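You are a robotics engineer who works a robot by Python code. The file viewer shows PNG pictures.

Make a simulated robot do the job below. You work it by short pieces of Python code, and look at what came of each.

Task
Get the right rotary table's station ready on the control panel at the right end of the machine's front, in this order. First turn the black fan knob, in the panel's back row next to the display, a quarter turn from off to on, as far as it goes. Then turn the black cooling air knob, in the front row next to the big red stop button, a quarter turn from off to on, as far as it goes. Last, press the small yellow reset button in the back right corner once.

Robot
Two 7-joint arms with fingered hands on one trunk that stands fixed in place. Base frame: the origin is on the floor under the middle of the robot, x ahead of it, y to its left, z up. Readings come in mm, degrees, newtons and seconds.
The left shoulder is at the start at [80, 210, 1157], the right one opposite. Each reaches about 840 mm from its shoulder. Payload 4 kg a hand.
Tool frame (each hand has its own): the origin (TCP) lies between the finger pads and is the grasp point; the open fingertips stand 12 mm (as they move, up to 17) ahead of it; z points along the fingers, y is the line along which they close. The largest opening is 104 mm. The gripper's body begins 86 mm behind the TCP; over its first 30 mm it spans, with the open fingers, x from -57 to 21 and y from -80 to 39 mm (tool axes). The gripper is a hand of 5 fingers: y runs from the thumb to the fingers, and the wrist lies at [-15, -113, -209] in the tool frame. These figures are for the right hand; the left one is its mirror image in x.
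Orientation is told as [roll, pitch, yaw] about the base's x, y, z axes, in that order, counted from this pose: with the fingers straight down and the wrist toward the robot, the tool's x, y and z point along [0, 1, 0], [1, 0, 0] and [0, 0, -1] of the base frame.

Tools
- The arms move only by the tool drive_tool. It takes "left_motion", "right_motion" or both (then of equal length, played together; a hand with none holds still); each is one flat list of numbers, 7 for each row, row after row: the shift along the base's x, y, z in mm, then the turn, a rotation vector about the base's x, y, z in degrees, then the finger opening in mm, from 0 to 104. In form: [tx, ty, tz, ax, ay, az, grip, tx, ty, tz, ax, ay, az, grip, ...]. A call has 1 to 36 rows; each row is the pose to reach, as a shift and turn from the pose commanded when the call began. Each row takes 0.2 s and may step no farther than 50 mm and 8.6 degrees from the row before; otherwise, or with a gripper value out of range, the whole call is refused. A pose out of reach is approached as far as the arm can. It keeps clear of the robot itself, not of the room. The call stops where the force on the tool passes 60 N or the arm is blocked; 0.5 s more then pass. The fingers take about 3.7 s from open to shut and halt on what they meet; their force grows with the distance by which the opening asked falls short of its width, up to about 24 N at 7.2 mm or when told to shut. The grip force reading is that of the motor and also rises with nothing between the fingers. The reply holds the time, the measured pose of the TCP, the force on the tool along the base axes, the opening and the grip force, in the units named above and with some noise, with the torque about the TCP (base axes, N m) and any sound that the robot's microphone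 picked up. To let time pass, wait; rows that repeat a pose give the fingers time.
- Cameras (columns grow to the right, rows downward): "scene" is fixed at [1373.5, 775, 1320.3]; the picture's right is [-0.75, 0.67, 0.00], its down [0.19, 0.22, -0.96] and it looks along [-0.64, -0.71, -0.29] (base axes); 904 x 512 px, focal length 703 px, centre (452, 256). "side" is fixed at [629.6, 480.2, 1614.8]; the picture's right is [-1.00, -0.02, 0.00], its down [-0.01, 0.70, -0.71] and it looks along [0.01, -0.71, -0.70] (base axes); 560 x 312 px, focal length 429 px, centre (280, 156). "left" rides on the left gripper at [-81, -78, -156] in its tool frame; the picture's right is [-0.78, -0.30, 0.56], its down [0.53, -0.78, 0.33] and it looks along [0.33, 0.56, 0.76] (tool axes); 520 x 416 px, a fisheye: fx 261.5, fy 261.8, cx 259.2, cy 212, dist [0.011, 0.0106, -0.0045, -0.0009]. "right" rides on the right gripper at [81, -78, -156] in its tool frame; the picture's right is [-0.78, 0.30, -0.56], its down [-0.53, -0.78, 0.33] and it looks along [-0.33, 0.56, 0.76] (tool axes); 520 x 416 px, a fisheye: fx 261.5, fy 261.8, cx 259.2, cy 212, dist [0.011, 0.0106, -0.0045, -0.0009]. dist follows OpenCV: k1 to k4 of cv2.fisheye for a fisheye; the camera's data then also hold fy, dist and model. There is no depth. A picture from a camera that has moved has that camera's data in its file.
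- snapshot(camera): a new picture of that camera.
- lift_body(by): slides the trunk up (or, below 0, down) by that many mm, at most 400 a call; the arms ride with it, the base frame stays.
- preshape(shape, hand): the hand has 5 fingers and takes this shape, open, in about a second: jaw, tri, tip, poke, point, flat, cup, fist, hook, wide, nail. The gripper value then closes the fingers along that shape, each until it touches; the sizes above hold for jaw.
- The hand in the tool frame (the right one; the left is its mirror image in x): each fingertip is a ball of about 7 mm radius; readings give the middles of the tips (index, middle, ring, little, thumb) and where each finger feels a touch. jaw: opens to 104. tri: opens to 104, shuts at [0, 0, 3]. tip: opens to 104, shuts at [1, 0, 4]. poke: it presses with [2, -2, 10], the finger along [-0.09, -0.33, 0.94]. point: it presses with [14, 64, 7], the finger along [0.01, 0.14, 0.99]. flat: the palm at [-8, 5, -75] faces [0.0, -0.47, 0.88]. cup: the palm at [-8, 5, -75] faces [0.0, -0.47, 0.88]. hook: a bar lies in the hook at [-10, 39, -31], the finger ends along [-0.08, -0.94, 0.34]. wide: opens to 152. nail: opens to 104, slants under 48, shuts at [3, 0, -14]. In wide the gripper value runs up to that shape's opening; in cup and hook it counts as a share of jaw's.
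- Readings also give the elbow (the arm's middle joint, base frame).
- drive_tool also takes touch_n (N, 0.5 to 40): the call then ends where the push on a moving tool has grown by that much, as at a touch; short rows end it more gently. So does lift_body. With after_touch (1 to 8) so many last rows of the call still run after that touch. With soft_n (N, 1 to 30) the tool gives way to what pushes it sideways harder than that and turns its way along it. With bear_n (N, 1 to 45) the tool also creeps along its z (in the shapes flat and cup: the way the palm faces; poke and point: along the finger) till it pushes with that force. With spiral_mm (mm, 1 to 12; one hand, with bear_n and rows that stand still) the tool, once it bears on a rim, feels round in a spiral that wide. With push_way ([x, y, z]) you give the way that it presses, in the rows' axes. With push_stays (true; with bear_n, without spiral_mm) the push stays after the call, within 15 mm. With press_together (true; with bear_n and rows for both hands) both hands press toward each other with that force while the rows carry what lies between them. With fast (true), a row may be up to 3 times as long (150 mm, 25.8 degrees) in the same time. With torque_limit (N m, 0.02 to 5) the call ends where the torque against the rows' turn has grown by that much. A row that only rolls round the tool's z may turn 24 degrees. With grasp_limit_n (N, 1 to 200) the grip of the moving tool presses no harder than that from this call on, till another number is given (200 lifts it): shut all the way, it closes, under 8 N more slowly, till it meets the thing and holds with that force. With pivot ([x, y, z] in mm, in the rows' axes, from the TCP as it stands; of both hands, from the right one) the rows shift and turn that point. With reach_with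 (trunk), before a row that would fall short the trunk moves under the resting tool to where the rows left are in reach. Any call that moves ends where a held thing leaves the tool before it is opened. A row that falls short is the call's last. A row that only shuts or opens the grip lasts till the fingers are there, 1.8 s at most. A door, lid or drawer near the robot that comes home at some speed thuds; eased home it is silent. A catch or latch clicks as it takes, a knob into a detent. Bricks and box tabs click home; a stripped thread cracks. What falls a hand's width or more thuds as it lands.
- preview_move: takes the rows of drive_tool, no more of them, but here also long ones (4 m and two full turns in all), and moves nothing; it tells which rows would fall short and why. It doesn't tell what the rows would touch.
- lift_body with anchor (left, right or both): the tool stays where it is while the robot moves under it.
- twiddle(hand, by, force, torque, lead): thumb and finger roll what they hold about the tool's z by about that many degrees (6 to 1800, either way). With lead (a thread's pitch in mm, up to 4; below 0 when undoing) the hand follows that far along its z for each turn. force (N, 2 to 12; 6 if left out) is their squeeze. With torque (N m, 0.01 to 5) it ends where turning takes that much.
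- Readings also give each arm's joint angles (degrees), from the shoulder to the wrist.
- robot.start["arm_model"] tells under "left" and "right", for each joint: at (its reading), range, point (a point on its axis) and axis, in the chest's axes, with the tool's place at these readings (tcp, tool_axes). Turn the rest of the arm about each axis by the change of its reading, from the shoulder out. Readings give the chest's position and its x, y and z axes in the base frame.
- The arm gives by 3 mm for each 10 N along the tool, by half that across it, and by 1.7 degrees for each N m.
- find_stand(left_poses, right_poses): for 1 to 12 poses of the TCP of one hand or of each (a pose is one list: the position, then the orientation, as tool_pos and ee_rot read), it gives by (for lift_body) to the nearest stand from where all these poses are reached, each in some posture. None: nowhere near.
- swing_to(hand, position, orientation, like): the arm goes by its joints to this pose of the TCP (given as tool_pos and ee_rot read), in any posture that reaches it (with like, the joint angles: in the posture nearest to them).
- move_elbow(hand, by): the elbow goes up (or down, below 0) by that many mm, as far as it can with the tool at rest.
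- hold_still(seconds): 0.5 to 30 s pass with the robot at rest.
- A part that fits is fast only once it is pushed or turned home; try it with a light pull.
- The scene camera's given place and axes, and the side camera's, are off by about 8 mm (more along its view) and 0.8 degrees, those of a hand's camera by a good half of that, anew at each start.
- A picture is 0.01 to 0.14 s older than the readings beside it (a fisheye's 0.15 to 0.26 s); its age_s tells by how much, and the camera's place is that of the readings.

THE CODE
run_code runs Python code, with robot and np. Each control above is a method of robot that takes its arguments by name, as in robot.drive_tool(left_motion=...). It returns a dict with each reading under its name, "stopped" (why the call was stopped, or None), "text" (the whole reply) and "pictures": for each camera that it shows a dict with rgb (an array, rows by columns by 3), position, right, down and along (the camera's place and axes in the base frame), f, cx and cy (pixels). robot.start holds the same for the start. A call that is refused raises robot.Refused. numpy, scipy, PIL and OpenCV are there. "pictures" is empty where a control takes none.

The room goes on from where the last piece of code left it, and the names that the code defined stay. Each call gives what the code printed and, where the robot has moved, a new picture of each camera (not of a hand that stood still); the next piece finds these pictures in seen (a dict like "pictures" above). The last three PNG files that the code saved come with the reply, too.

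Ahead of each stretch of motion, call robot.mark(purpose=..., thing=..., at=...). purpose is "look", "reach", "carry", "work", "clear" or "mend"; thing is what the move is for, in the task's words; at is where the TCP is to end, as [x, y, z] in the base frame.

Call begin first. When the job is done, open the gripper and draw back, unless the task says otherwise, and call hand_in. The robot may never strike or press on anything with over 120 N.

Request:
begin()

```text
The code runs in /workdir/runs/start0.
t: 0.0
left_tool_pos: [560.7, 191.3, 1107.1]
left_ee_rot: [0.0, 0.1, -0.1]
left_ft_force: [-0.1, -0.3, 0.3]
left_wrist_torque: [0.04, 0.0, 0.03]
left_finger_gap: 103.6
left_grasp_force: 0.0
left_shape: jaw
left_fingertips: [[-5.4, 57.2, 2.4], [11.1, 59.6, 3.7], [28.1, 59.3, 0.7], [43.1, 57.2, -18.8], [0.1, -59.3, 2.4]]
left_joint angles: [20.9, 74.3, -28.7, 89.6, 32.5, -115.5, 23.6]
left_elbow: [337.9, 319.9, 1061.2]
right_tool_pos: [407.3, -232.9, 1154.1]
right_ee_rot: [0.0, 0.1, 0.1]
right_ft_force: [0.2, 0.0, 0.5]
right_wrist_torque: [-0.02, 0.02, -0.03]
right_finger_gap: 103.6
right_grasp_force: 0.0
right_shape: jaw
right_fingertips: [[5.7, 59.1, 2.8], [-10.8, 59.1, 3.9], [-28.3, 59.0, 0.6], [-43.5, 57.4, -18.3], [0.7, -58.9, 1.3]]
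right_joint angles: [-43.0, 100.6, 43.5, 113.2, -81.8, -115.4, -63.8]
right_elbow: [285.2, -0.0, 1196.8]
trunk travel left (down, up): [-532.0, 308.0]
chest position: [4.7, 0.9, 1157.3]
chest axes: [[1.0, -0.0002, -0.0029], [0.0002, 1.0, -0.0006], [0.0029, 0.0006, 1.0]]
at 0 s; pictures: scene, right, left, side
```

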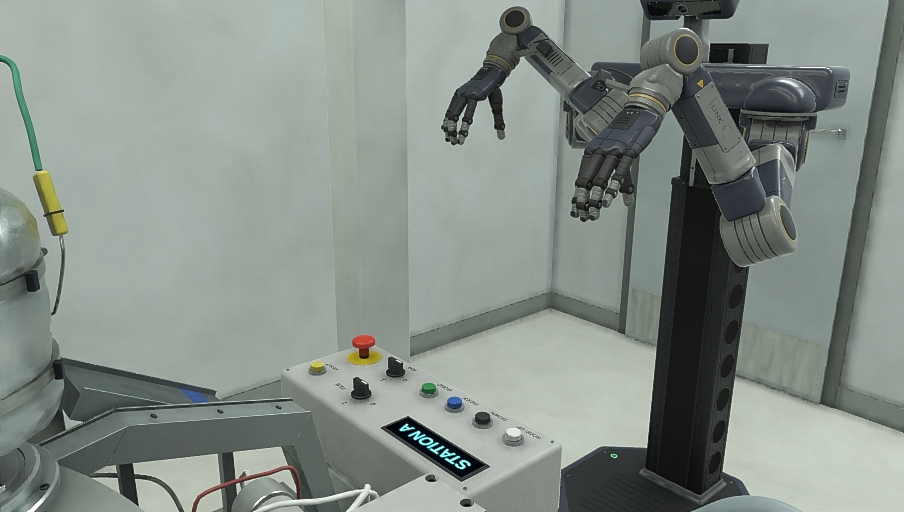

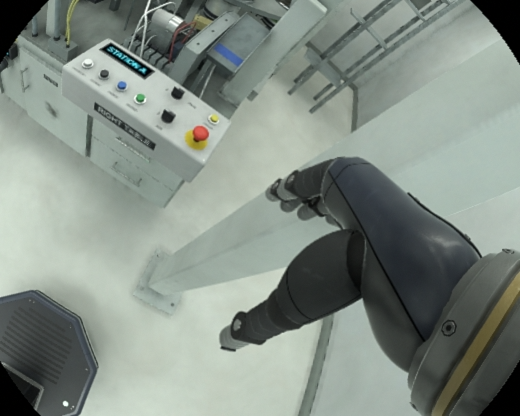

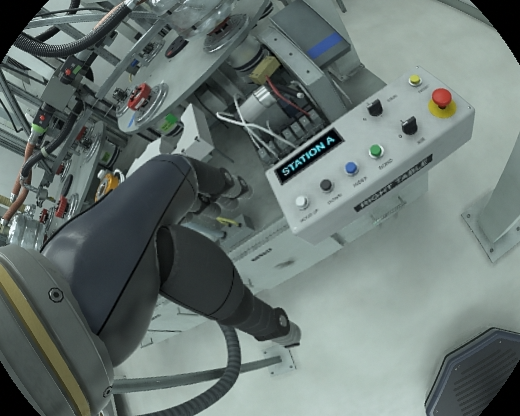

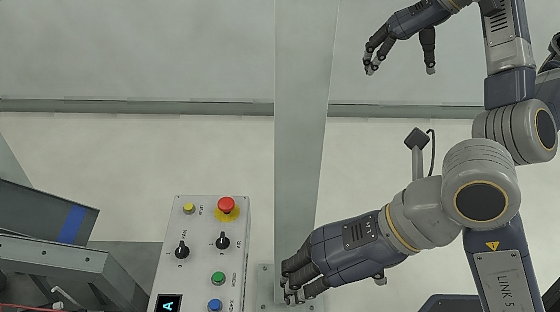

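```python
from PIL import Image
import cv2, json
S=robot.start
print(S.keys())
P=S['pictures']
for k,v in P.items():
    print(k,{a:(b if a!='rgb' else b.shape) for a,b in v.items()})
print(S['arm_model'])
def crop(p,box,s,name):
    im=Image.fromarray(np.asarray(p['rgb']).astype(np.uint8)).crop(box)
    im=im.resize((im.width*s,im.height*s),Image.BICUBIC); im.save(name)
crop(P['scene'],(270,320,570,512),4,'a.png')
crop(P['side'],(140,180,280,312),7,'b.png')
crop(P['left'],(260,50,490,250),5,'c.png')
```

```text
dict_keys(['stopped', 'text', 't', 'left_tool_pos', 'left_ee_rot', 'left_ft_force', 'left_wrist_torque', 'left_finger_gap', 'left_grasp_force', 'left_shape', 'left_fingertips', 'left_joint angles', 'left_elbow', 'right_tool_pos', 'right_ee_rot', 'right_ft_force', 'right_wrist_torque', 'right_finger_gap', 'right_grasp_force', 'right_shape', 'right_fingertips', 'right_joint angles', 'right_elbow', 'trunk travel left (down, up)', 'chest position', 'chest axes', 'pictures', 'arm_model'])
scene {'position': array([1373.5,  775. , 1320.3]), 'right': array([-0.746 ,  0.6659,  0.    ]), 'down': array([ 0.1923,  0.2155, -0.9574]), 'along': array([-0.6375, -0.7143, -0.2888]), 'f': 703.4, 'cx': 452.0, 'cy': 256.0, 'age_s': 0.036, 'rgb': (512, 904, 3)}
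right {'position': array([ 328.9, -150.8, 1310.2]), 'right': array([ 0.2966, -0.7761,  0.5565]), 'down': array([-0.7781, -0.5343, -0.3303]), 'along': array([ 0.5537, -0.3351, -0.7623]), 'f': 261.5, 'cx': 259.2, 'cy': 212.0, 'fy': 261.8, 'dist': array([ 0.011 ,  0.0106, -0.0045, -0.0009]), 'model': 'fisheye', 'age_s': 0.222, 'rgb': (416, 520, 3)}
left {'position': array([ 484.1,  109.4, 1263.2]), 'right': array([-0.2964, -0.7757, -0.5572]), 'down': array([-0.7777,  0.5347, -0.3305]), 'along': array([ 0.5544,  0.3354, -0.7617]), 'f': 261.5, 'cx': 259.2, 'cy': 212.0, 'fy': 261.8, 'dist': array([ 0.011 ,  0.0106, -0.0045, -0.0009]), 'model': 'fisheye', 'age_s': 0.244, 'rgb': (416, 520, 3)}
side {'position': array([ 629.6,  480.2, 1614.8]), 'right': array([-0.9999, -0.016 ,  0.    ]), 'down': array([-0.0112,  0.701 , -0.7131]), 'along': array([ 0.0114, -0.713 , -0.7011]), 'f': 428.6, 'cx': 280.0, 'cy': 156.0, 'age_s': 0.02, 'rgb': (312, 560, 3)}
{'left': {'at': [20.94, 74.34, -28.75, 89.56, 32.52, -115.5, 23.63], 'range': [[-107.0, 107.0], [-66.0, 124.0], [-147.0, 147.0], [2.0, 147.0], [-164.0, 164.0], [-115.0, 115.0], [-172.0, 172.0]], 'point': [[76.5, 209.2, 70.5], [76.7, 209.3, 0.5], [157.7, 240.3, -23.6], [338.9, 319.9, -96.6], [359.1, 278.1, -10.2], [440.2, 204.2, 161.8], [482.6, 204.2, 106.0]], 'axis': [[-0.0029, -0.0006, 1.0], [0.3575, -0.9339, 0.0004], [-0.9, -0.3444, 0.2672], [0.1935, -0.865, -0.4631], [-0.3975, 0.3624, -0.843], [-0.3191, -0.916, -0.2433], [-0.6054, -0.0005, 0.7959]], 'slides': [False, False, False, False, False, False, False], 'tcp': [554.6, 189.3, -47.0], 'tool_axes': [[0.0001, 1.0, 0.0006], [1.0, -0.0001, 0.0045], [0.0045, 0.0006, -1.0]]}, 'right': {'at': [-42.98, 100.57, 43.54, 113.23, -81.82, -115.4, -63.83], 'range': [[-107.0, 107.0], [-66.0, 124.0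], [-147.0, 147.0], [2.0, 147.0], [-164.0, 164.0], [-115.0, 115.0], [-172.0, 172.0]], 'point': [[76.5, -210.8, 70.2], [76.7, -210.7, 0.2], [141.4, -150.4, 16.9], [284.9, 2.2, 41.7], [274.2, -83.3, 88.6], [285.8, -248.8, 207.3], [328.2, -248.8, 151.6]], 'axis': [[0.0029, 0.0006, -1.0], [0.6818, -0.7316, 0.0015], [0.7186, 0.6701, 0.186], [0.5886, -0.4436, -0.6758], [0.0569, -0.8112, 0.582], [-0.7144, -0.4403, -0.5438], [0.6056, 0.0003, -0.7958]], 'slides': [False, False, False, False, False, False, False], 'tcp': [400.3, -233.7, -1.4], 'tool_axes': [[0.0004, 1.0, 0.0007], [1.0, -0.0004, 0.0047], [0.0047, 0.0007, -1.0]]}}
at 0 s; pictures: a.png, b.png, c.png
```

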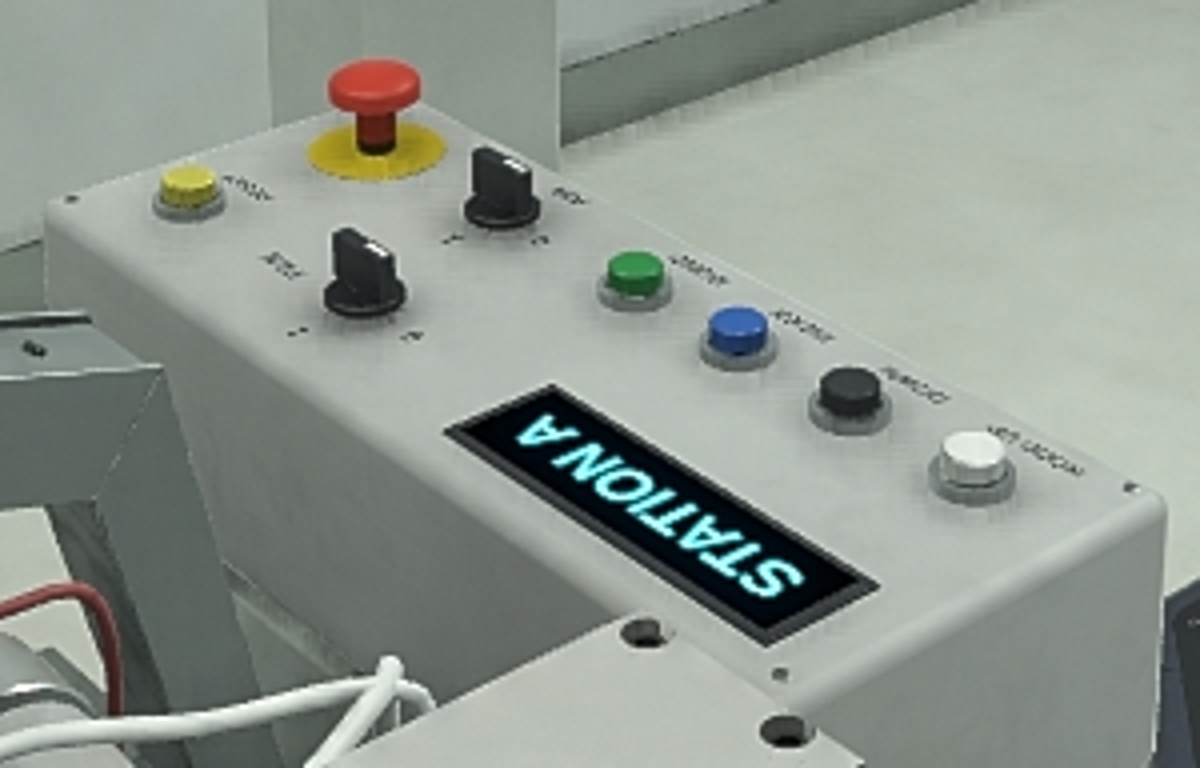

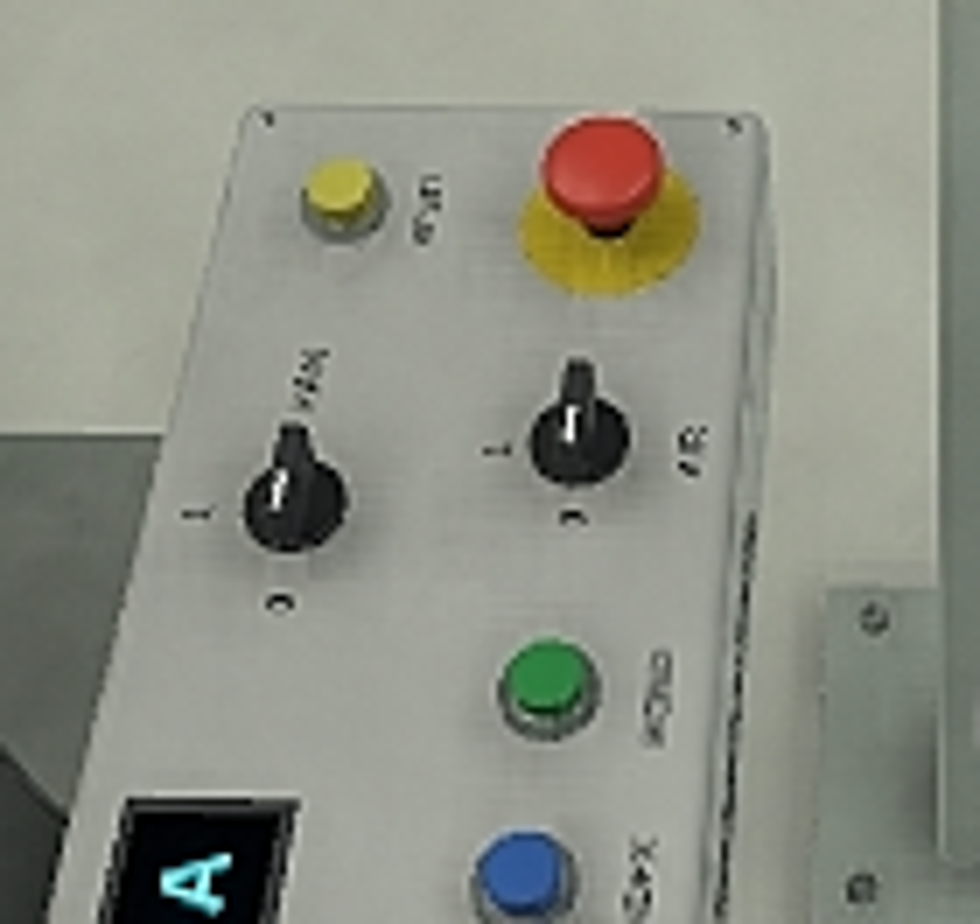

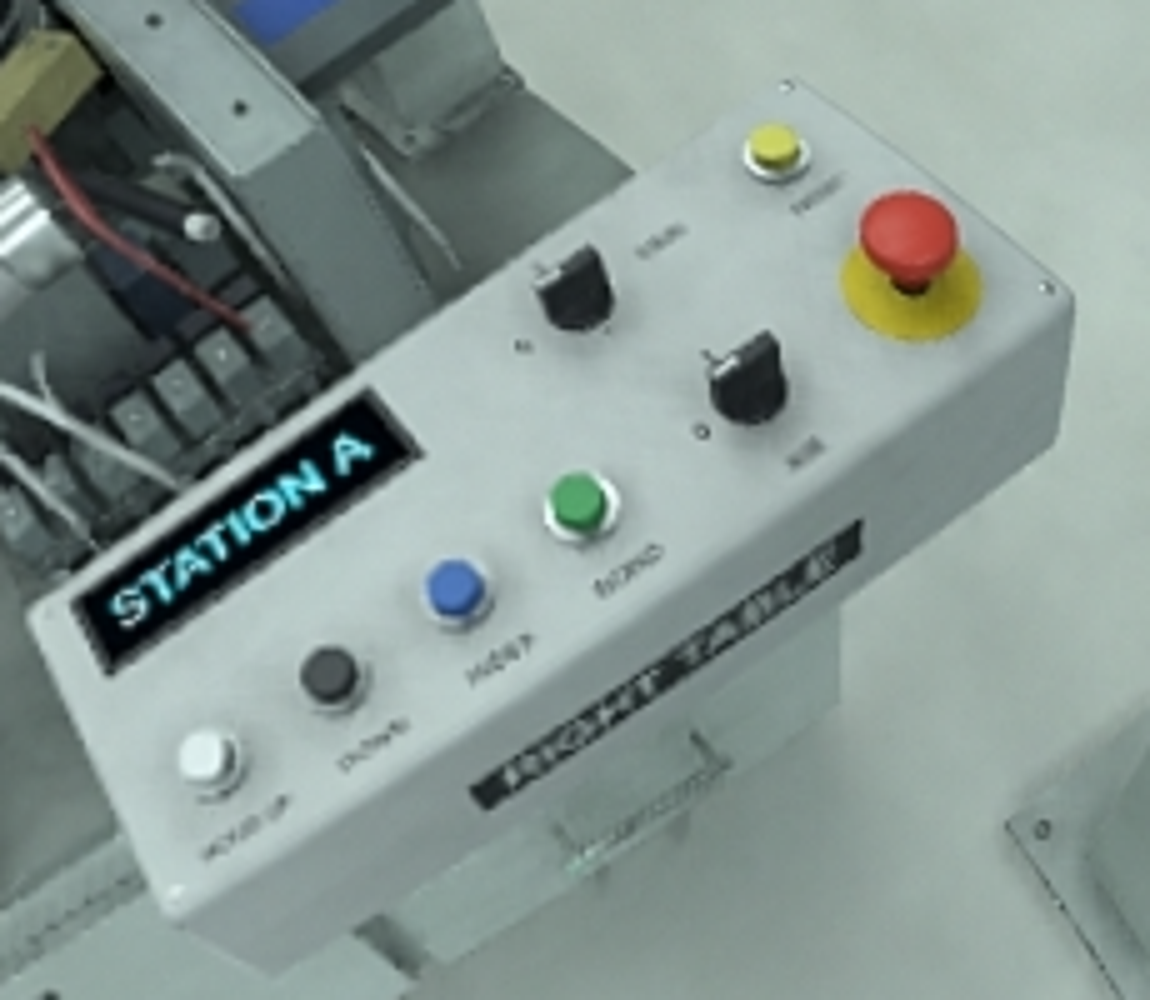

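```python
crop(P['right'],(55,30,245,190),6,'a.png')
crop(P['scene'],(295,325,425,415),9,'b.png')
crop(P['left'],(350,60,480,160),9,'c.png')
```

```text
at 0 s; pictures: a.png, b.png, c.png
```

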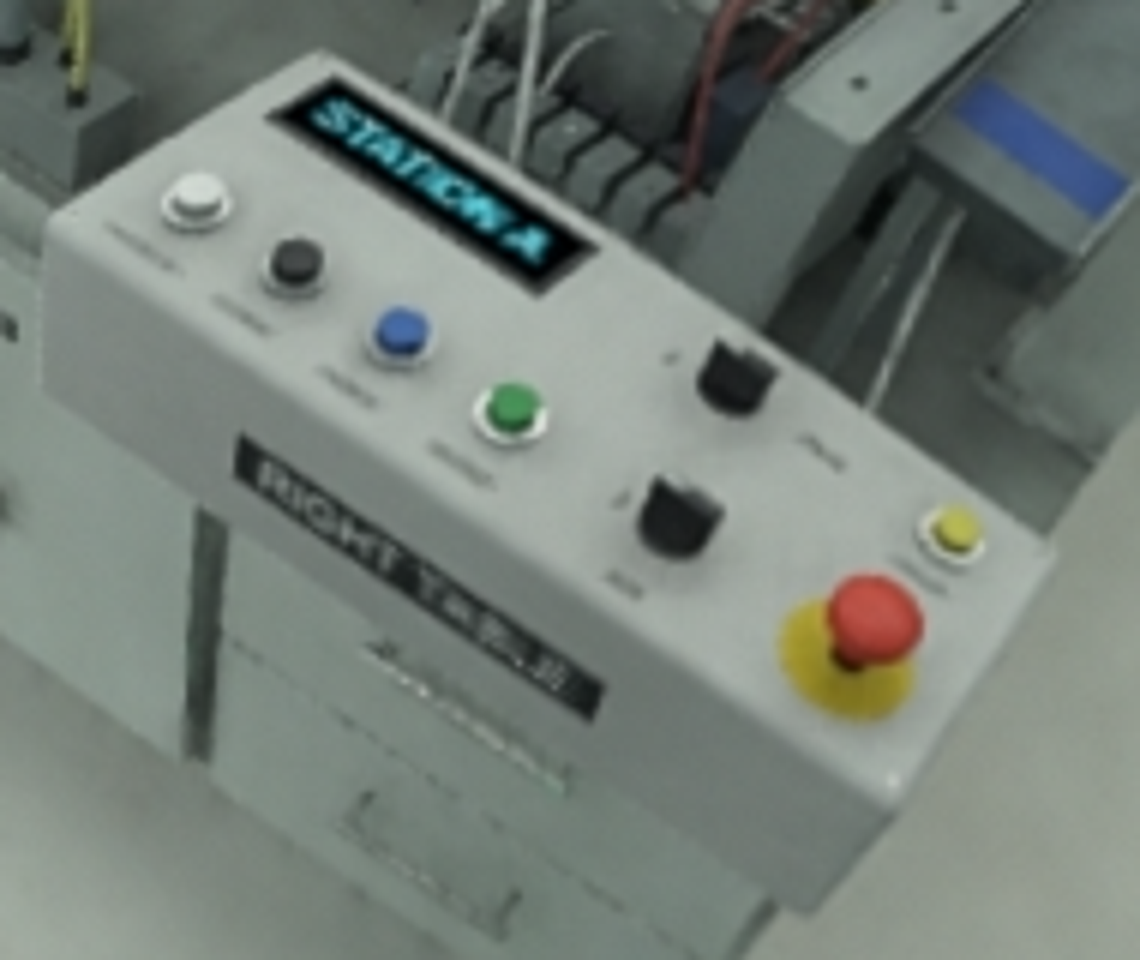

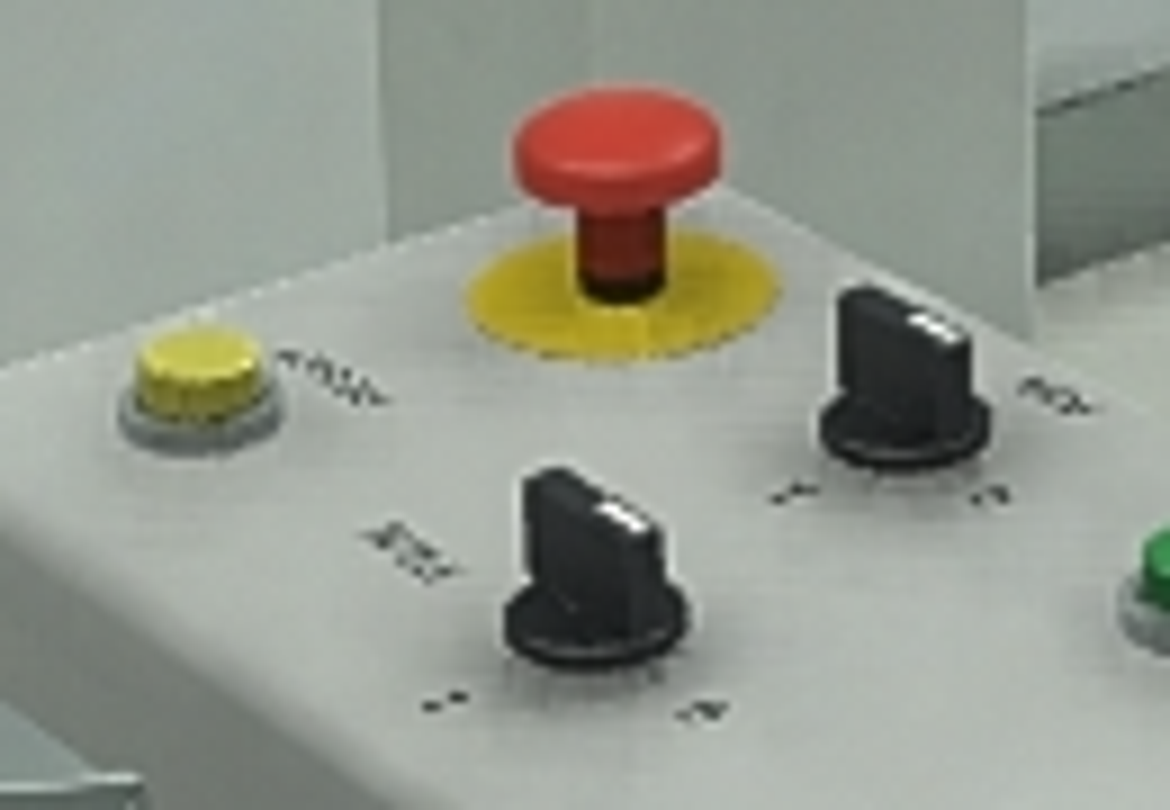

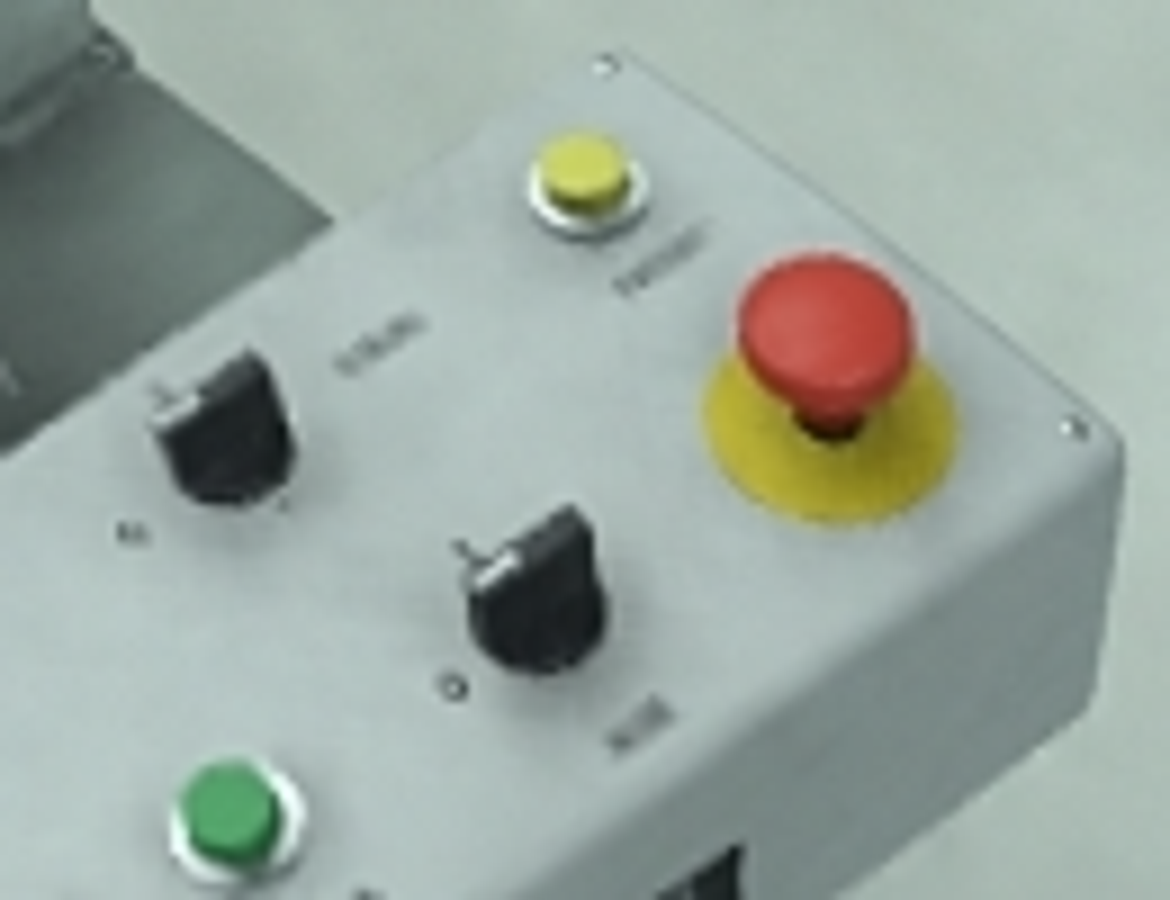

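```python
from scipy.spatial.transform import Rotation as Rot
from scipy.optimize import least_squares
np.set_printoptions(precision=2,suppress=True,linewidth=160)
def camR(p): return np.array([p['right'],p['down'],p['along']],float)
def proj(p,X,d=np.zeros(6)):
    R=Rot.from_rotvec(np.radians(d[3:])).as_matrix()@camR(p)
    v=R@(np.asarray(X,float)-np.asarray(p['position']))-d[:3]
    if p.get('model')=='fisheye':
        r=np.hypot(v[0],v[1]); th=np.arctan2(r,v[2]); k=p['dist']
        td=th*(1+k[0]*th**2+k[1]*th**4+k[2]*th**6+k[3]*th**8)
        return np.array([p['cx']+p['f']*td*v[0]/r,p['cy']+p['fy']*td*v[1]/r])
    return np.array([p['cx']+p['f']*v[0]/v[2],p['cy']+p['f']*v[1]/v[2]])
def c(b,s,**kw): return {k:np.array(b)+np.array(v)/s for k,v in kw.items()}
obs={}
obs['scene']={**c((295,325),9,red=(617,135),yel=(200,353),disc=(623,294),fan=(592,502),air=(903,314),f0=(703,711),f1=(445,701),a0=(991,496),a1=(795,493)),
 **c((270,320),4,green=(636,265),blue=(738,321),black=(850,382),white=(974,449),sbr=(71,199),sfl=(1131,487),dfr=(553,383),dbr=(443,432),dbl=(768,647),dfl=(881,586))}
obs['side']=c((140,180),7,red=(602,165),yel=(339,184),disc=(609,229),fan=(286,467),air=(575,402),green=(547,674),blue=(519,869),sbr=(267,119),sfr=(734,125),dfr=(300,800),dbr=(125,798),f0=(280,602),f1=(197,515),a0=(573,517),a1=(497,451))
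obs['left']={**c((350,60),9,red=(826,318),yel=(581,164),disc=(830,425),fan=(207,392),air=(526,549),green=(229,804),sbr=(605,65),sfr=(1074,427),f0=(132,532),a0=(452,686)),
 **c((260,50),5,blue=(455,586),black=(328,675),white=(206,758),sfl=(176,893),dfr=(425,455),dbr=(369,385),dbl=(69,600),dfl=(108,678))}
obs['right']=c((55,30),6,red=(877,615),yel=(958,526),disc=(847,657),green=(514,403),blue=(402,327),black=(296,259),white=(198,193),dfr=(539,297),dbr=(602,245),dbl=(334,74),dfl=(264,117),sfr=(893,780),fan=(746,358),air=(689,495),f0=(671,357),a0=(622,499))
names=sorted({k for o in obs.values() for k in o}); cams=list(obs)
def res(x):
    X=x[:3*len(names)].reshape(-1,3); D=x[3*len(names):].reshape(-1,6); r=[]
    for ci,cn in enumerate(cams):
        for k,uv in obs[cn].items(): r+=list((proj(P[cn],X[names.index(k)],D[ci])-uv)/0.5)
        s=1 if cn in('scene','side') else .55
        r+=list(D[ci]/(s*np.array([5,5,8,.5,.5,.5])))
    return np.array(r)
x0=np.r_[np.tile([750,-100,850],len(names)),np.zeros(24)]
sol=least_squares(res,x0)
X=dict(zip(names,sol.x[:3*len(names)].reshape(-1,3))); D=dict(zip(cams,sol.x[3*len(names):].reshape(-1,6)))
cov=np.linalg.inv(sol.jac.T@sol.jac)
for i,k in enumerate(names): print(k,X[k],np.sqrt(np.diag(cov))[3*i:3*i+3])
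print(D,sol.cost,len(sol.fun))
```

```text
a0 [757.12 -30.13 822.22] [3.36 2.59 4.36]
a1 [782.86 -53.42 822.51] [3.52 2.92 4.49]
air [756.87 -54.94 848.33] [3.35 2.59 4.25]
black [756.44 146.74 832.39] [3.3  2.57 4.05]
blue [757.04  87.88 832.94] [3.26 2.49 4.11]
dbl [873.89 231.43 821.59] [3.62 2.84 3.97]
dbr [873.56  64.17 822.58] [3.66 2.6  4.11]
dfl [824.96 230.86 821.29] [3.49 2.79 3.99]
dfr [824.19  63.68 822.67] [3.5  2.56 4.14]
disc [ 757.03 -143.    821.75] [3.48 2.9  4.61]
f0 [841.14   0.61 822.36] [3.6  2.61 4.23]
f1 [871.71 -29.04 822.97] [3.77 2.87 4.3 ]
fan [840.71 -29.98 848.32] [3.59 2.6  4.14]
green [756.97  28.91 833.6 ] [3.3  2.5  4.19]
red [ 756.92 -143.52  854.37] [3.44 2.84 4.41]
sbr [ 878.91 -185.31  823.25] [3.95 3.2  4.62]
sfl [719.27 243.74 819.78] [3.3  2.77 4.11]
sfr [ 719.26 -186.52  822.68] [3.54 3.11 4.95]
white [756.28 205.77 831.99] [3.31 2.67 4.  ]
yel [ 845.56 -147.75  835.72] [3.76 2.93 4.45]
{'scene': array([ 0.49, -4.54, -6.72, -0.39,  0.11,  0.  ]), 'side': array([ 0.61, -2.46,  2.69, -0.11, -0.27,  0.14]), 'left': array([ 1.11,  2.12,  0.84,  0.07, -0.11, -0.27]), 'right': array([ 0.39, -1.32,  3.18, -0.07, -0.2 ,  0.14])} 11.53395452116358 160
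at 0 s; pictures: none, as the robot has not moved
```

```python
R0=np.array([[0,1,0],[1,0,0],[0,0,-1.]]).T
def Rm(rpy): return Rot.from_euler('xyz',rpy,degrees=True).as_matrix()@R0
def rpy(R): return Rot.from_matrix(R@R0.T).as_euler('xyz',degrees=True)
def ray(p,uv,d=np.zeros(6)):
    R=Rot.from_rotvec(np.radians(d[3:])).as_matrix()@camR(p)
    o=np.asarray(p['position'])+R.T@d[:3]
    if p.get('model')=='fisheye':
        a=np.array([(uv[0]-p['cx'])/p['f'],(uv[1]-p['cy'])/p['fy']]); td=np.linalg.norm(a); th=td;k=p['dist']
        for _ in range(20): th=td/(1+k[0]*th**2+k[1]*th**4+k[2]*th**6+k[3]*th**8)
        v=np.r_[np.sin(th)*a/td,np.cos(th)]
    else:
        v=np.array([(uv[0]-p['cx'])/p['f'],(uv[1]-p['cy'])/p['f'],1]); v/=np.linalg.norm(v)
    return o,R.T@v
def onz(p,uv,z,d=np.zeros(6)):
    o,v=ray(p,uv,d); return o+v*(z-o[2])/v[2]
print('pillar foot',[onz(P['right'],u,0,D['right']) for u in[(150,285),(160,255),(170,295)]],'left pole',onz(P['left'],(280,362),0,D['left']))
def fs(**k):
    try:
        r=robot.find_stand(**k); return r['text']
    except robot.Refused as e: return 'REF '+str(e)
for nm,p in(('fan',[841,-30,841]),('air',[757,-55,841])):
    for o in([0,0,0],[0,0,-90],[0,-25,0],[0,-30,10],[0,-30,-15],list(rpy(Rot.from_euler('y',-62,degrees=True).as_matrix()@Rm([0,0,-90])))):
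        print(nm,np.array(o),'| L:',fs(left_poses=[p+o]),'| R:',fs(right_poses=[p+o]))
```

```text
pillar foot [array([ 548.78, -325.48,    0.  ]), array([ 710.33, -301.87,    0.  ]), array([ 552.67, -438.3 ,    0.  ])] left pole [515.12 863.66   0.  ]
fan [0 0 0] | L: by: None | R: by: None
fan [  0   0 -90] | L: by: None | R: by: None
fan [  0 -25   0] | L: by: None | R: by: None
fan [  0 -30  10] | L: by: None | R: by: None
fan [  0 -30 -15] | L: by: None | R: by: None
fan [ 62.  -0. -90.] | L: by: None | R: by: None
air [0 0 0] | L: by: None | R: by: None
air [  0   0 -90] | L: by: None | R: by: None
air [  0 -25   0] | L: by: -100.0 | R: by: -100.0
air [  0 -30  10] | L: by: -200.0 | R: by: -200.0
air [  0 -30 -15] | L: by: -200.0 | R: by: -200.0
air [ 62.  -0. -90.] | L: by: -200.0 | R: by: -200.0
at 0 s; pictures: scene, side
```

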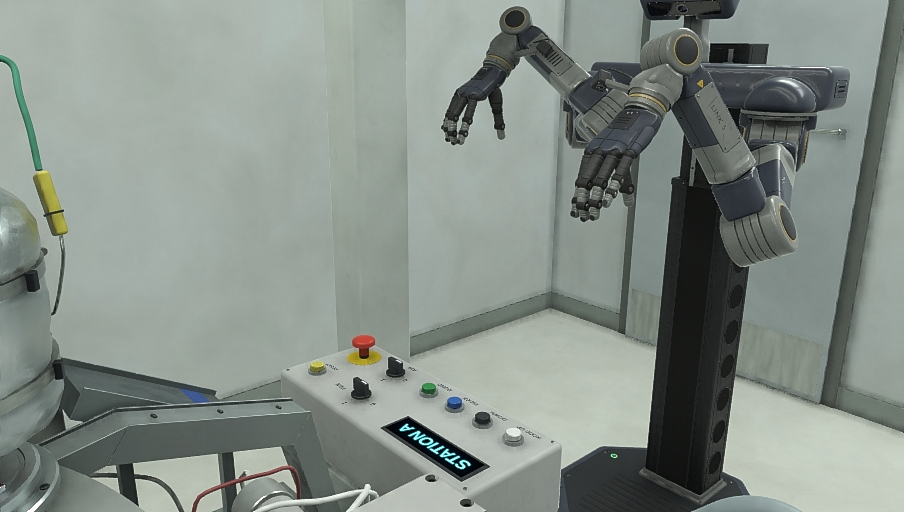

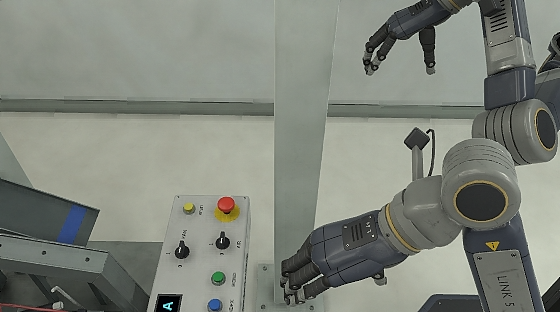

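```python
SH={'right':np.array([81.2,-209.8]),'left':np.array([81.2,210.2])}
def wrist(h,p,o): return np.array(p)+Rm(o)@np.array([-15 if h=='right' else 15,-113,-209])
for h,yaw in(('right',10),('left',-15)):
  for pit in(-32,-35,-38,-41,-45,-50,-60):
    p=[841,-30,841];o=[0,pit,yaw];w=wrist(h,p,o)
    print(h,pit,w,round(np.linalg.norm(w[:2]-SH[h])),fs(**{h+'_poses':[p+o]}))
# how far do plain rows reach? (preview only, at the present trunk height)
p0=np.array(S['right_tool_pos']);Rr=Rm(S['right_ee_rot'])
for x in(820,835,850,865,880):
    p=np.array([x,-30,841+190]);o=[0,-30,10]
    rv=Rot.from_matrix(Rm(o)@Rr.T).as_rotvec(degrees=True)
    w=wrist('right',p,o)
    print(x,round(np.linalg.norm(w[:2]-SH['right'])),robot.preview_move(right_motion=list(p-p0)+list(rv)+[104])['text'])
```

```text
right -32 [640.16 -80.64 958.36] 574 by: None
right -35 [634.39 -81.66 947.39] 568 by: -200.0
right -38 [629.19 -82.58 936.12] 563 by: -200.0
right -41 [624.58 -83.39 924.6 ] 558 by: -200.0
right -45 [619.38 -84.31 908.88] 553 by: -200.0
right -50 [614.4  -85.19 888.78] 548 by: -200.0
right -60 [609.71 -86.01 847.64] 543 by: -300.0
left -32 [645.34  37.96 958.36] 590 by: None
left -35 [639.68  39.47 947.39] 584 by: None
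left -38 [634.58  40.84 936.12] 579 by: None
left -41 [630.06  42.05 924.6 ] 574 by: None
left -45 [624.95  43.42 908.88] 569 by: None
left -50 [620.07  44.73 888.78] 564 by: -200.0
left -60 [615.48  45.96 847.64] 559 by: -300.0
820 557 every row is in reach
right fingertips at the last pose, as now bent (base frame): [[868.0, -15.0, 1057.0], [872.0, -32.0, 1057.0], [873.0, -49.0, 1060.0], [865.0, -66.0, 1076.0], [769.0, -39.0, 1000.0]]
835 572 every row is in reach
right fingertips at the last pose, as now bent (base frame): [[883.0, -15.0, 1057.0], [887.0, -32.0, 1057.0], [888.0, -49.0, 1060.0], [880.0, -66.0, 1076.0], [784.0, -39.0, 1000.0]]
850 587 every row is in reach
right fingertips at the last pose, as now bent (base frame): [[898.0, -15.0, 1057.0], [902.0, -32.0, 1057.0], [903.0, -49.0, 1060.0], [895.0, -66.0, 1076.0], [799.0, -39.0, 1000.0]]
865 601 every row is in reach
right fingertips at the last pose, as now bent (base frame): [[913.0, -15.0, 1057.0], [917.0, -32.0, 1057.0], [918.0, -49.0, 1060.0], [910.0, -66.0, 1076.0], [814.0, -39.0, 1000.0]]
880 616 right hand would fall short: row 1 (row 1: joint 4 at its end (1 is at the shoulder); short by 18.0 mm and 1.0 degrees; no clear posture reaches the last pose from here; with reach_with the robot looks for a place from which the rows are in reach)
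right fingertips at the last pose, as now bent (base frame): [[928.0, -15.0, 1057.0], [932.0, -32.0, 1057.0], [933.0, -49.0, 1060.0], [925.0, -66.0, 1076.0], [829.0, -39.0, 1000.0]]
at 0 s; pictures: scene, side
```

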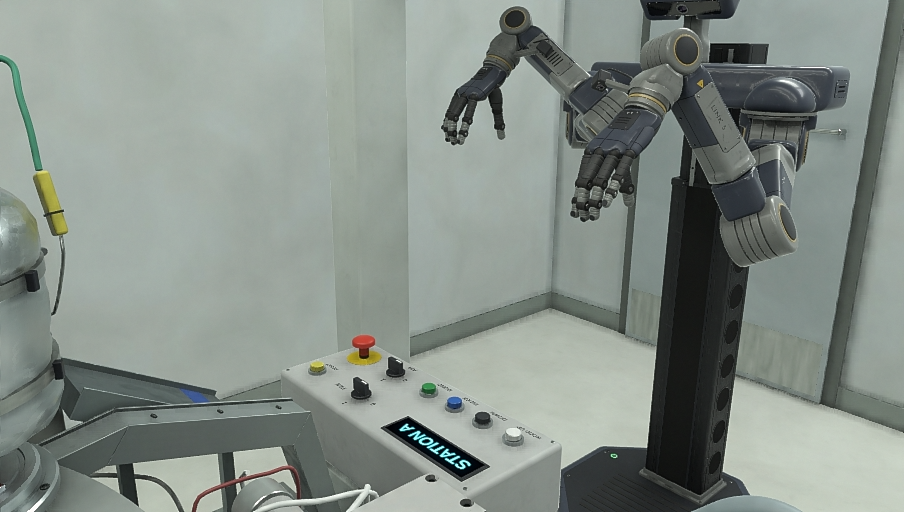

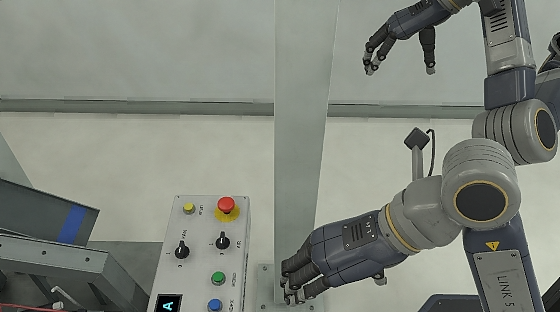

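```python
robot.mark(purpose='reach',thing='black fan knob',at=[855,-40,845])
r=robot.preshape(shape='poke',hand='right'); print(r['text'])
Q={k:robot.snapshot(camera=k)['pictures'][k] for k in('scene','side','right','left')}
crop(Q['scene'],(425,40,535,160),8,'a.png')
crop(Q['side'],(350,0,480,90),8,'b.png')
crop(Q['right'],(200,120,520,416),3,'c.png')
```

```text
t: 1.6
left_tool_pos: [561.1, 191.3, 1107.4]
left_ee_rot: [-0.1, 0.1, -0.1]
left_ft_force: [0.2, -0.5, -0.1]
left_wrist_torque: [-0.02, 0.01, 0.04]
left_finger_gap: 103.6
left_grasp_force: 0.0
left_shape: jaw
left_fingertips: [[-5.4, 57.2, 2.4], [11.1, 59.6, 3.7], [28.1, 59.3, 0.7], [43.1, 57.2, -18.8], [0.1, -59.3, 2.4]]
left_joint angles: [20.9, 74.4, -28.7, 89.3, 32.5, -115.4, 23.6]
left_elbow: [340.6, 320.9, 1061.1]
right_tool_pos: [407.0, -232.9, 1154.5]
right_ee_rot: [-0.1, 0.1, 0.1]
right_ft_force: [-0.8, -0.5, -0.8]
right_wrist_torque: [0.02, -0.03, 0.01]
right_finger_gap: 0.2
right_grasp_force: 0.1
right_shape: poke
right_fingertips: [[0.7, 5.5, 4.8], [-9.3, -3.0, -43.8], [-24.8, -7.1, -50.4], [-37.7, -7.7, -57.8], [10.9, 1.1, -38.8]]
right_joint angles: [-43.0, 100.6, 43.4, 113.2, -81.9, -115.5, -63.9]
right_elbow: [285.2, -0.0, 1196.8]
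trunk travel left (down, up): [-532.0, 308.0]
chest position: [4.6, 0.9, 1157.3]
chest axes: [[1.0, 0.0, -0.0028], [0.0, 1.0, -0.0006], [0.0028, 0.0006, 1.0]]
at 2 s; pictures: scene, right, side, a.png, b.png, c.png
```

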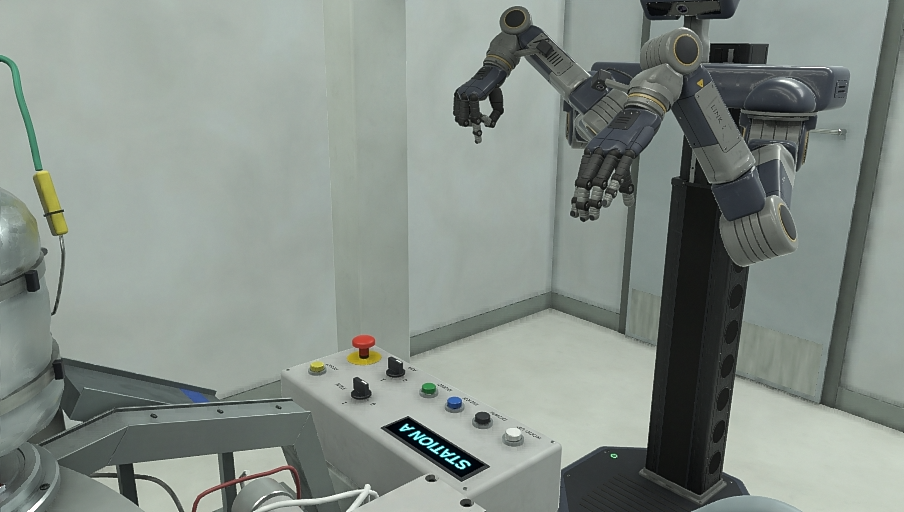

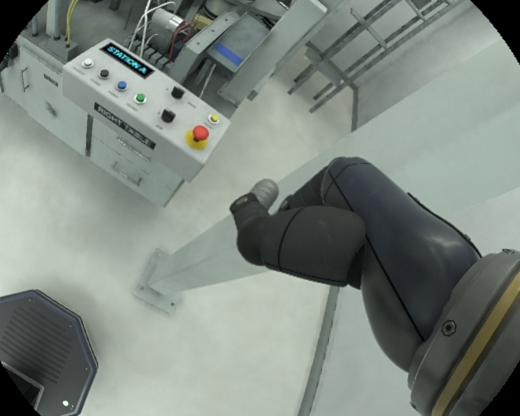

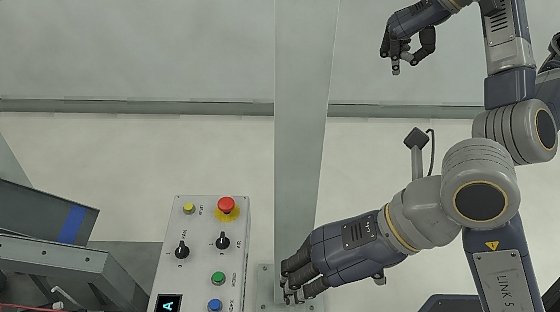

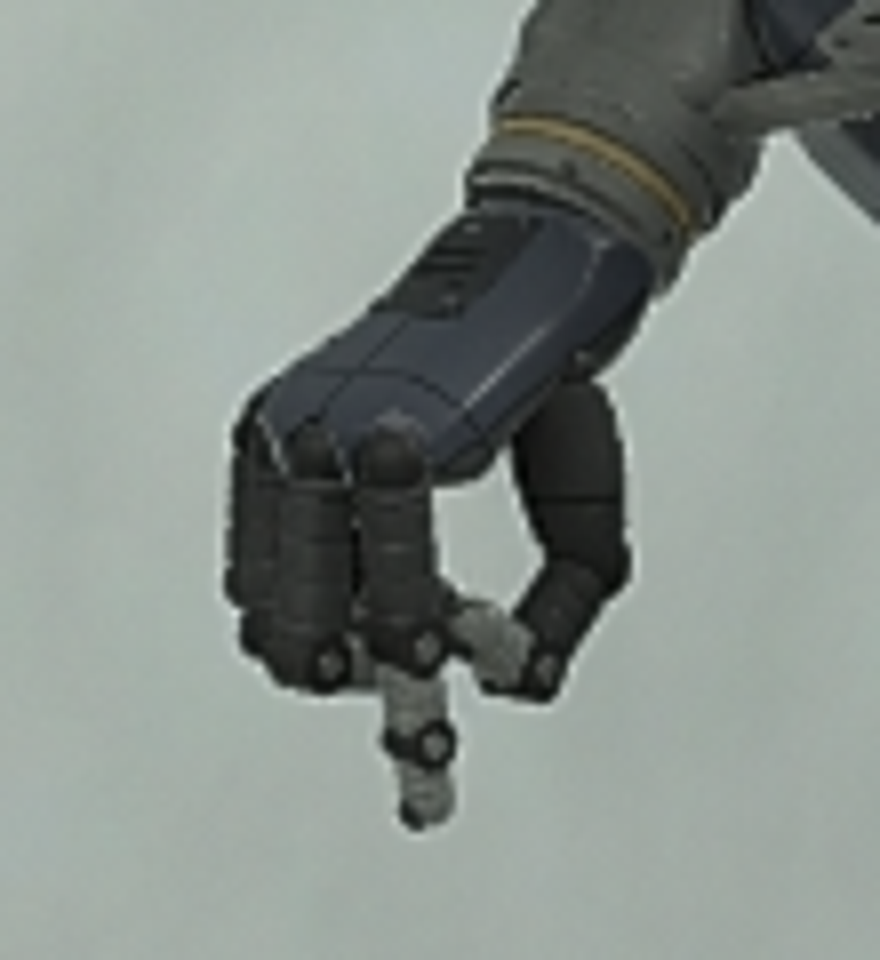

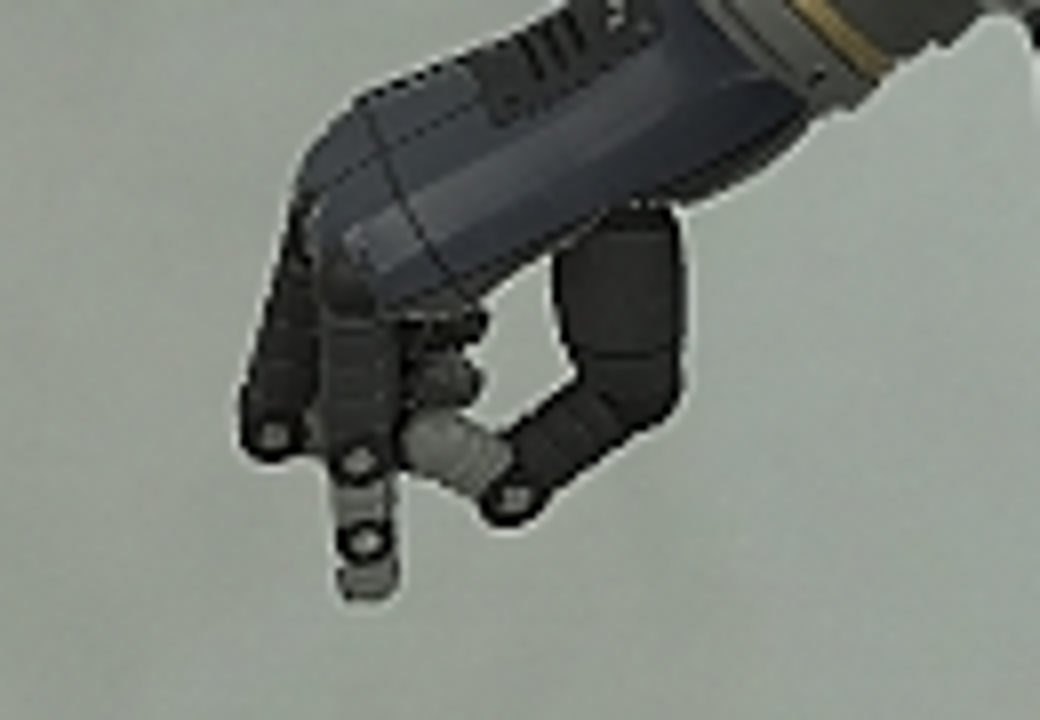

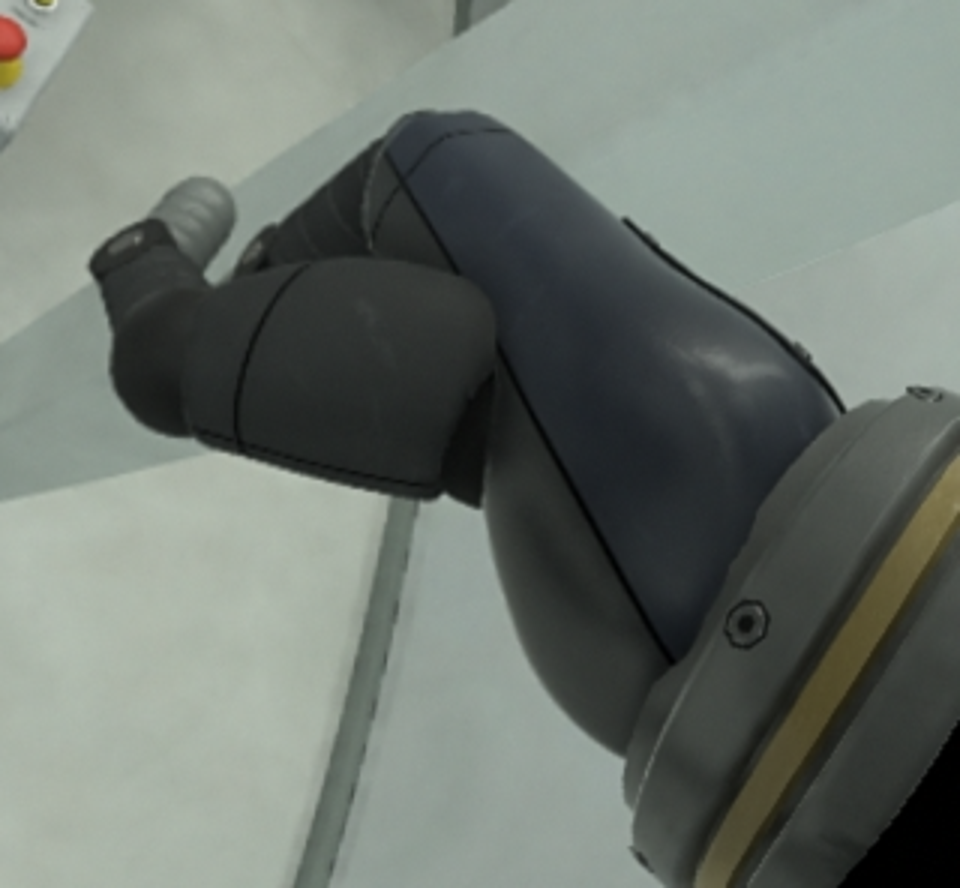

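```python
def tri(lst):
    A=np.zeros((3,3));b=np.zeros(3)
    for o,v in lst:
        M=np.eye(3)-np.outer(v,v);A+=M;b+=M@o
    x=np.linalg.solve(A,b)
    return x,[round(float(np.linalg.norm(np.cross(x-o,v))),1) for o,v in lst]
h1=c((425,40),8,tip=(427,800),dip=(435,743),pip=(427,646),mcp=(392,455),mpip=(331,664),tip5=(478,628),tip_ip=(545,665),tmcp=(590,560),tbase=(565,420))
h2=c((350,0),8,tip=(367,572),dip=(366,540),pip=(357,461),mcp=(347,285),mpip=(272,435),tip5=(432,440),tip_ip=(513,497),tmcp=(635,385),tbase=(620,235))
r1=r
Tp=np.array(r['right_tool_pos']);TR=Rm(r['right_ee_rot'])
for k in h1:
    x,e=tri([ray(Q['scene'],h1[k],D['scene']),ray(Q['side'],h2[k],D['side'])]); print(k,TR.T@(x-Tp),e)
x,e=tri([ray(Q['scene'],h1['tip_ip'],D['scene']),ray(Q['side'],h2['tip_ip'],D['side']),ray(Q['right'],(200+125/3,120+242/3),D['right'])]);print(TR.T@(x-Tp),e)
print('tip in hand cam',proj(Q['right'],Tp+TR@r['right_fingertips'][0],D['right']),'thumb',proj(Q['right'],Tp+TR@r['right_fingertips'][4],D['right']))
# pillar edges as lines in the plan
for cn,uv in(('scene',(331,200)),('scene',(407,200)),('scene',(358,200)),('side',(275,100)),('side',(328,100)),('right',(230,215)),('right',(230,278)),('right',(440,85))):
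    o,v=ray(Q[cn],uv,D[cn]); print(cn,uv,[ (o+v*(y-o[1])/v[1]) for y in(-330,-400)])
for cn,uv in(('scene',(292,403)),('side',(108,253))): print(cn,onz(Q[cn],uv,880,D[cn]))
crop(Q['right'],(110,200,290,330),6,'a.png')
crop(Q['scene'],(555,120,665,230),9,'b.png')
crop(Q['side'],(250,110,480,312),5,'c.png')
```

```text
tip [ 5.74  6.81 -0.97] [1.1, 1.1]
dip [ 13.82  11.55 -15.6 ] [0.6, 0.6]
pip [ 18.62  19.13 -39.75] [0.6, 0.6]
mcp [ 18.34  30.19 -84.64] [0.3, 0.3]
mpip [  1.28  34.92 -35.5 ] [0.9, 0.9]
tip5 [ 17.45   2.04 -43.59] [1.7, 1.7]
tip_ip [ 22.43 -17.28 -33.02] [0.6, 0.6]
tmcp [ 12.87 -41.82 -56.42] [0.8, 0.8]
tbase [ 13.11 -30.39 -91.86] [2.4, 2.4]
[ 43.4   -1.58 -42.66] [7.9, 8.8, 6.2]
tip in hand cam [255.62 256.17] thumb [280.33 239.73]
scene (331, 200) [array([ 691.64, -330.  , 1057.36]), array([ 648.42, -400.  , 1040.37])]
scene (407, 200) [array([ 512.94, -330.  , 1032.38]), array([ 458.44, -400.  , 1013.81])]
scene (358, 200) [array([ 631.73, -330.  , 1048.99]), array([ 584.72, -400.  , 1031.47])]
side (275, 100) [array([ 649.28, -330.  , 1007.58]), array([ 651.04, -400.  ,  954.89])]
side (328, 100) [array([ 525.73, -330.  , 1009.54]), array([ 516.76, -400.  ,  957.02])]
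right (230, 215) [array([ 687.77, -330.  ,  734.81]), array([ 827.33, -400.  ,  509.86])]
right (230, 278) [array([ 479.11, -330.  ,  890.22]), array([ 536.91, -400.  ,  726.18])]
right (440, 85) [array([ 669.31, -330.  , 1297.47]), array([ 801.64, -400.  , 1293.02])]
scene [980.55  16.67 880.  ]
side [973.62   8.29 880.  ]
at 2 s; pictures: a.png, b.png, c.png
```

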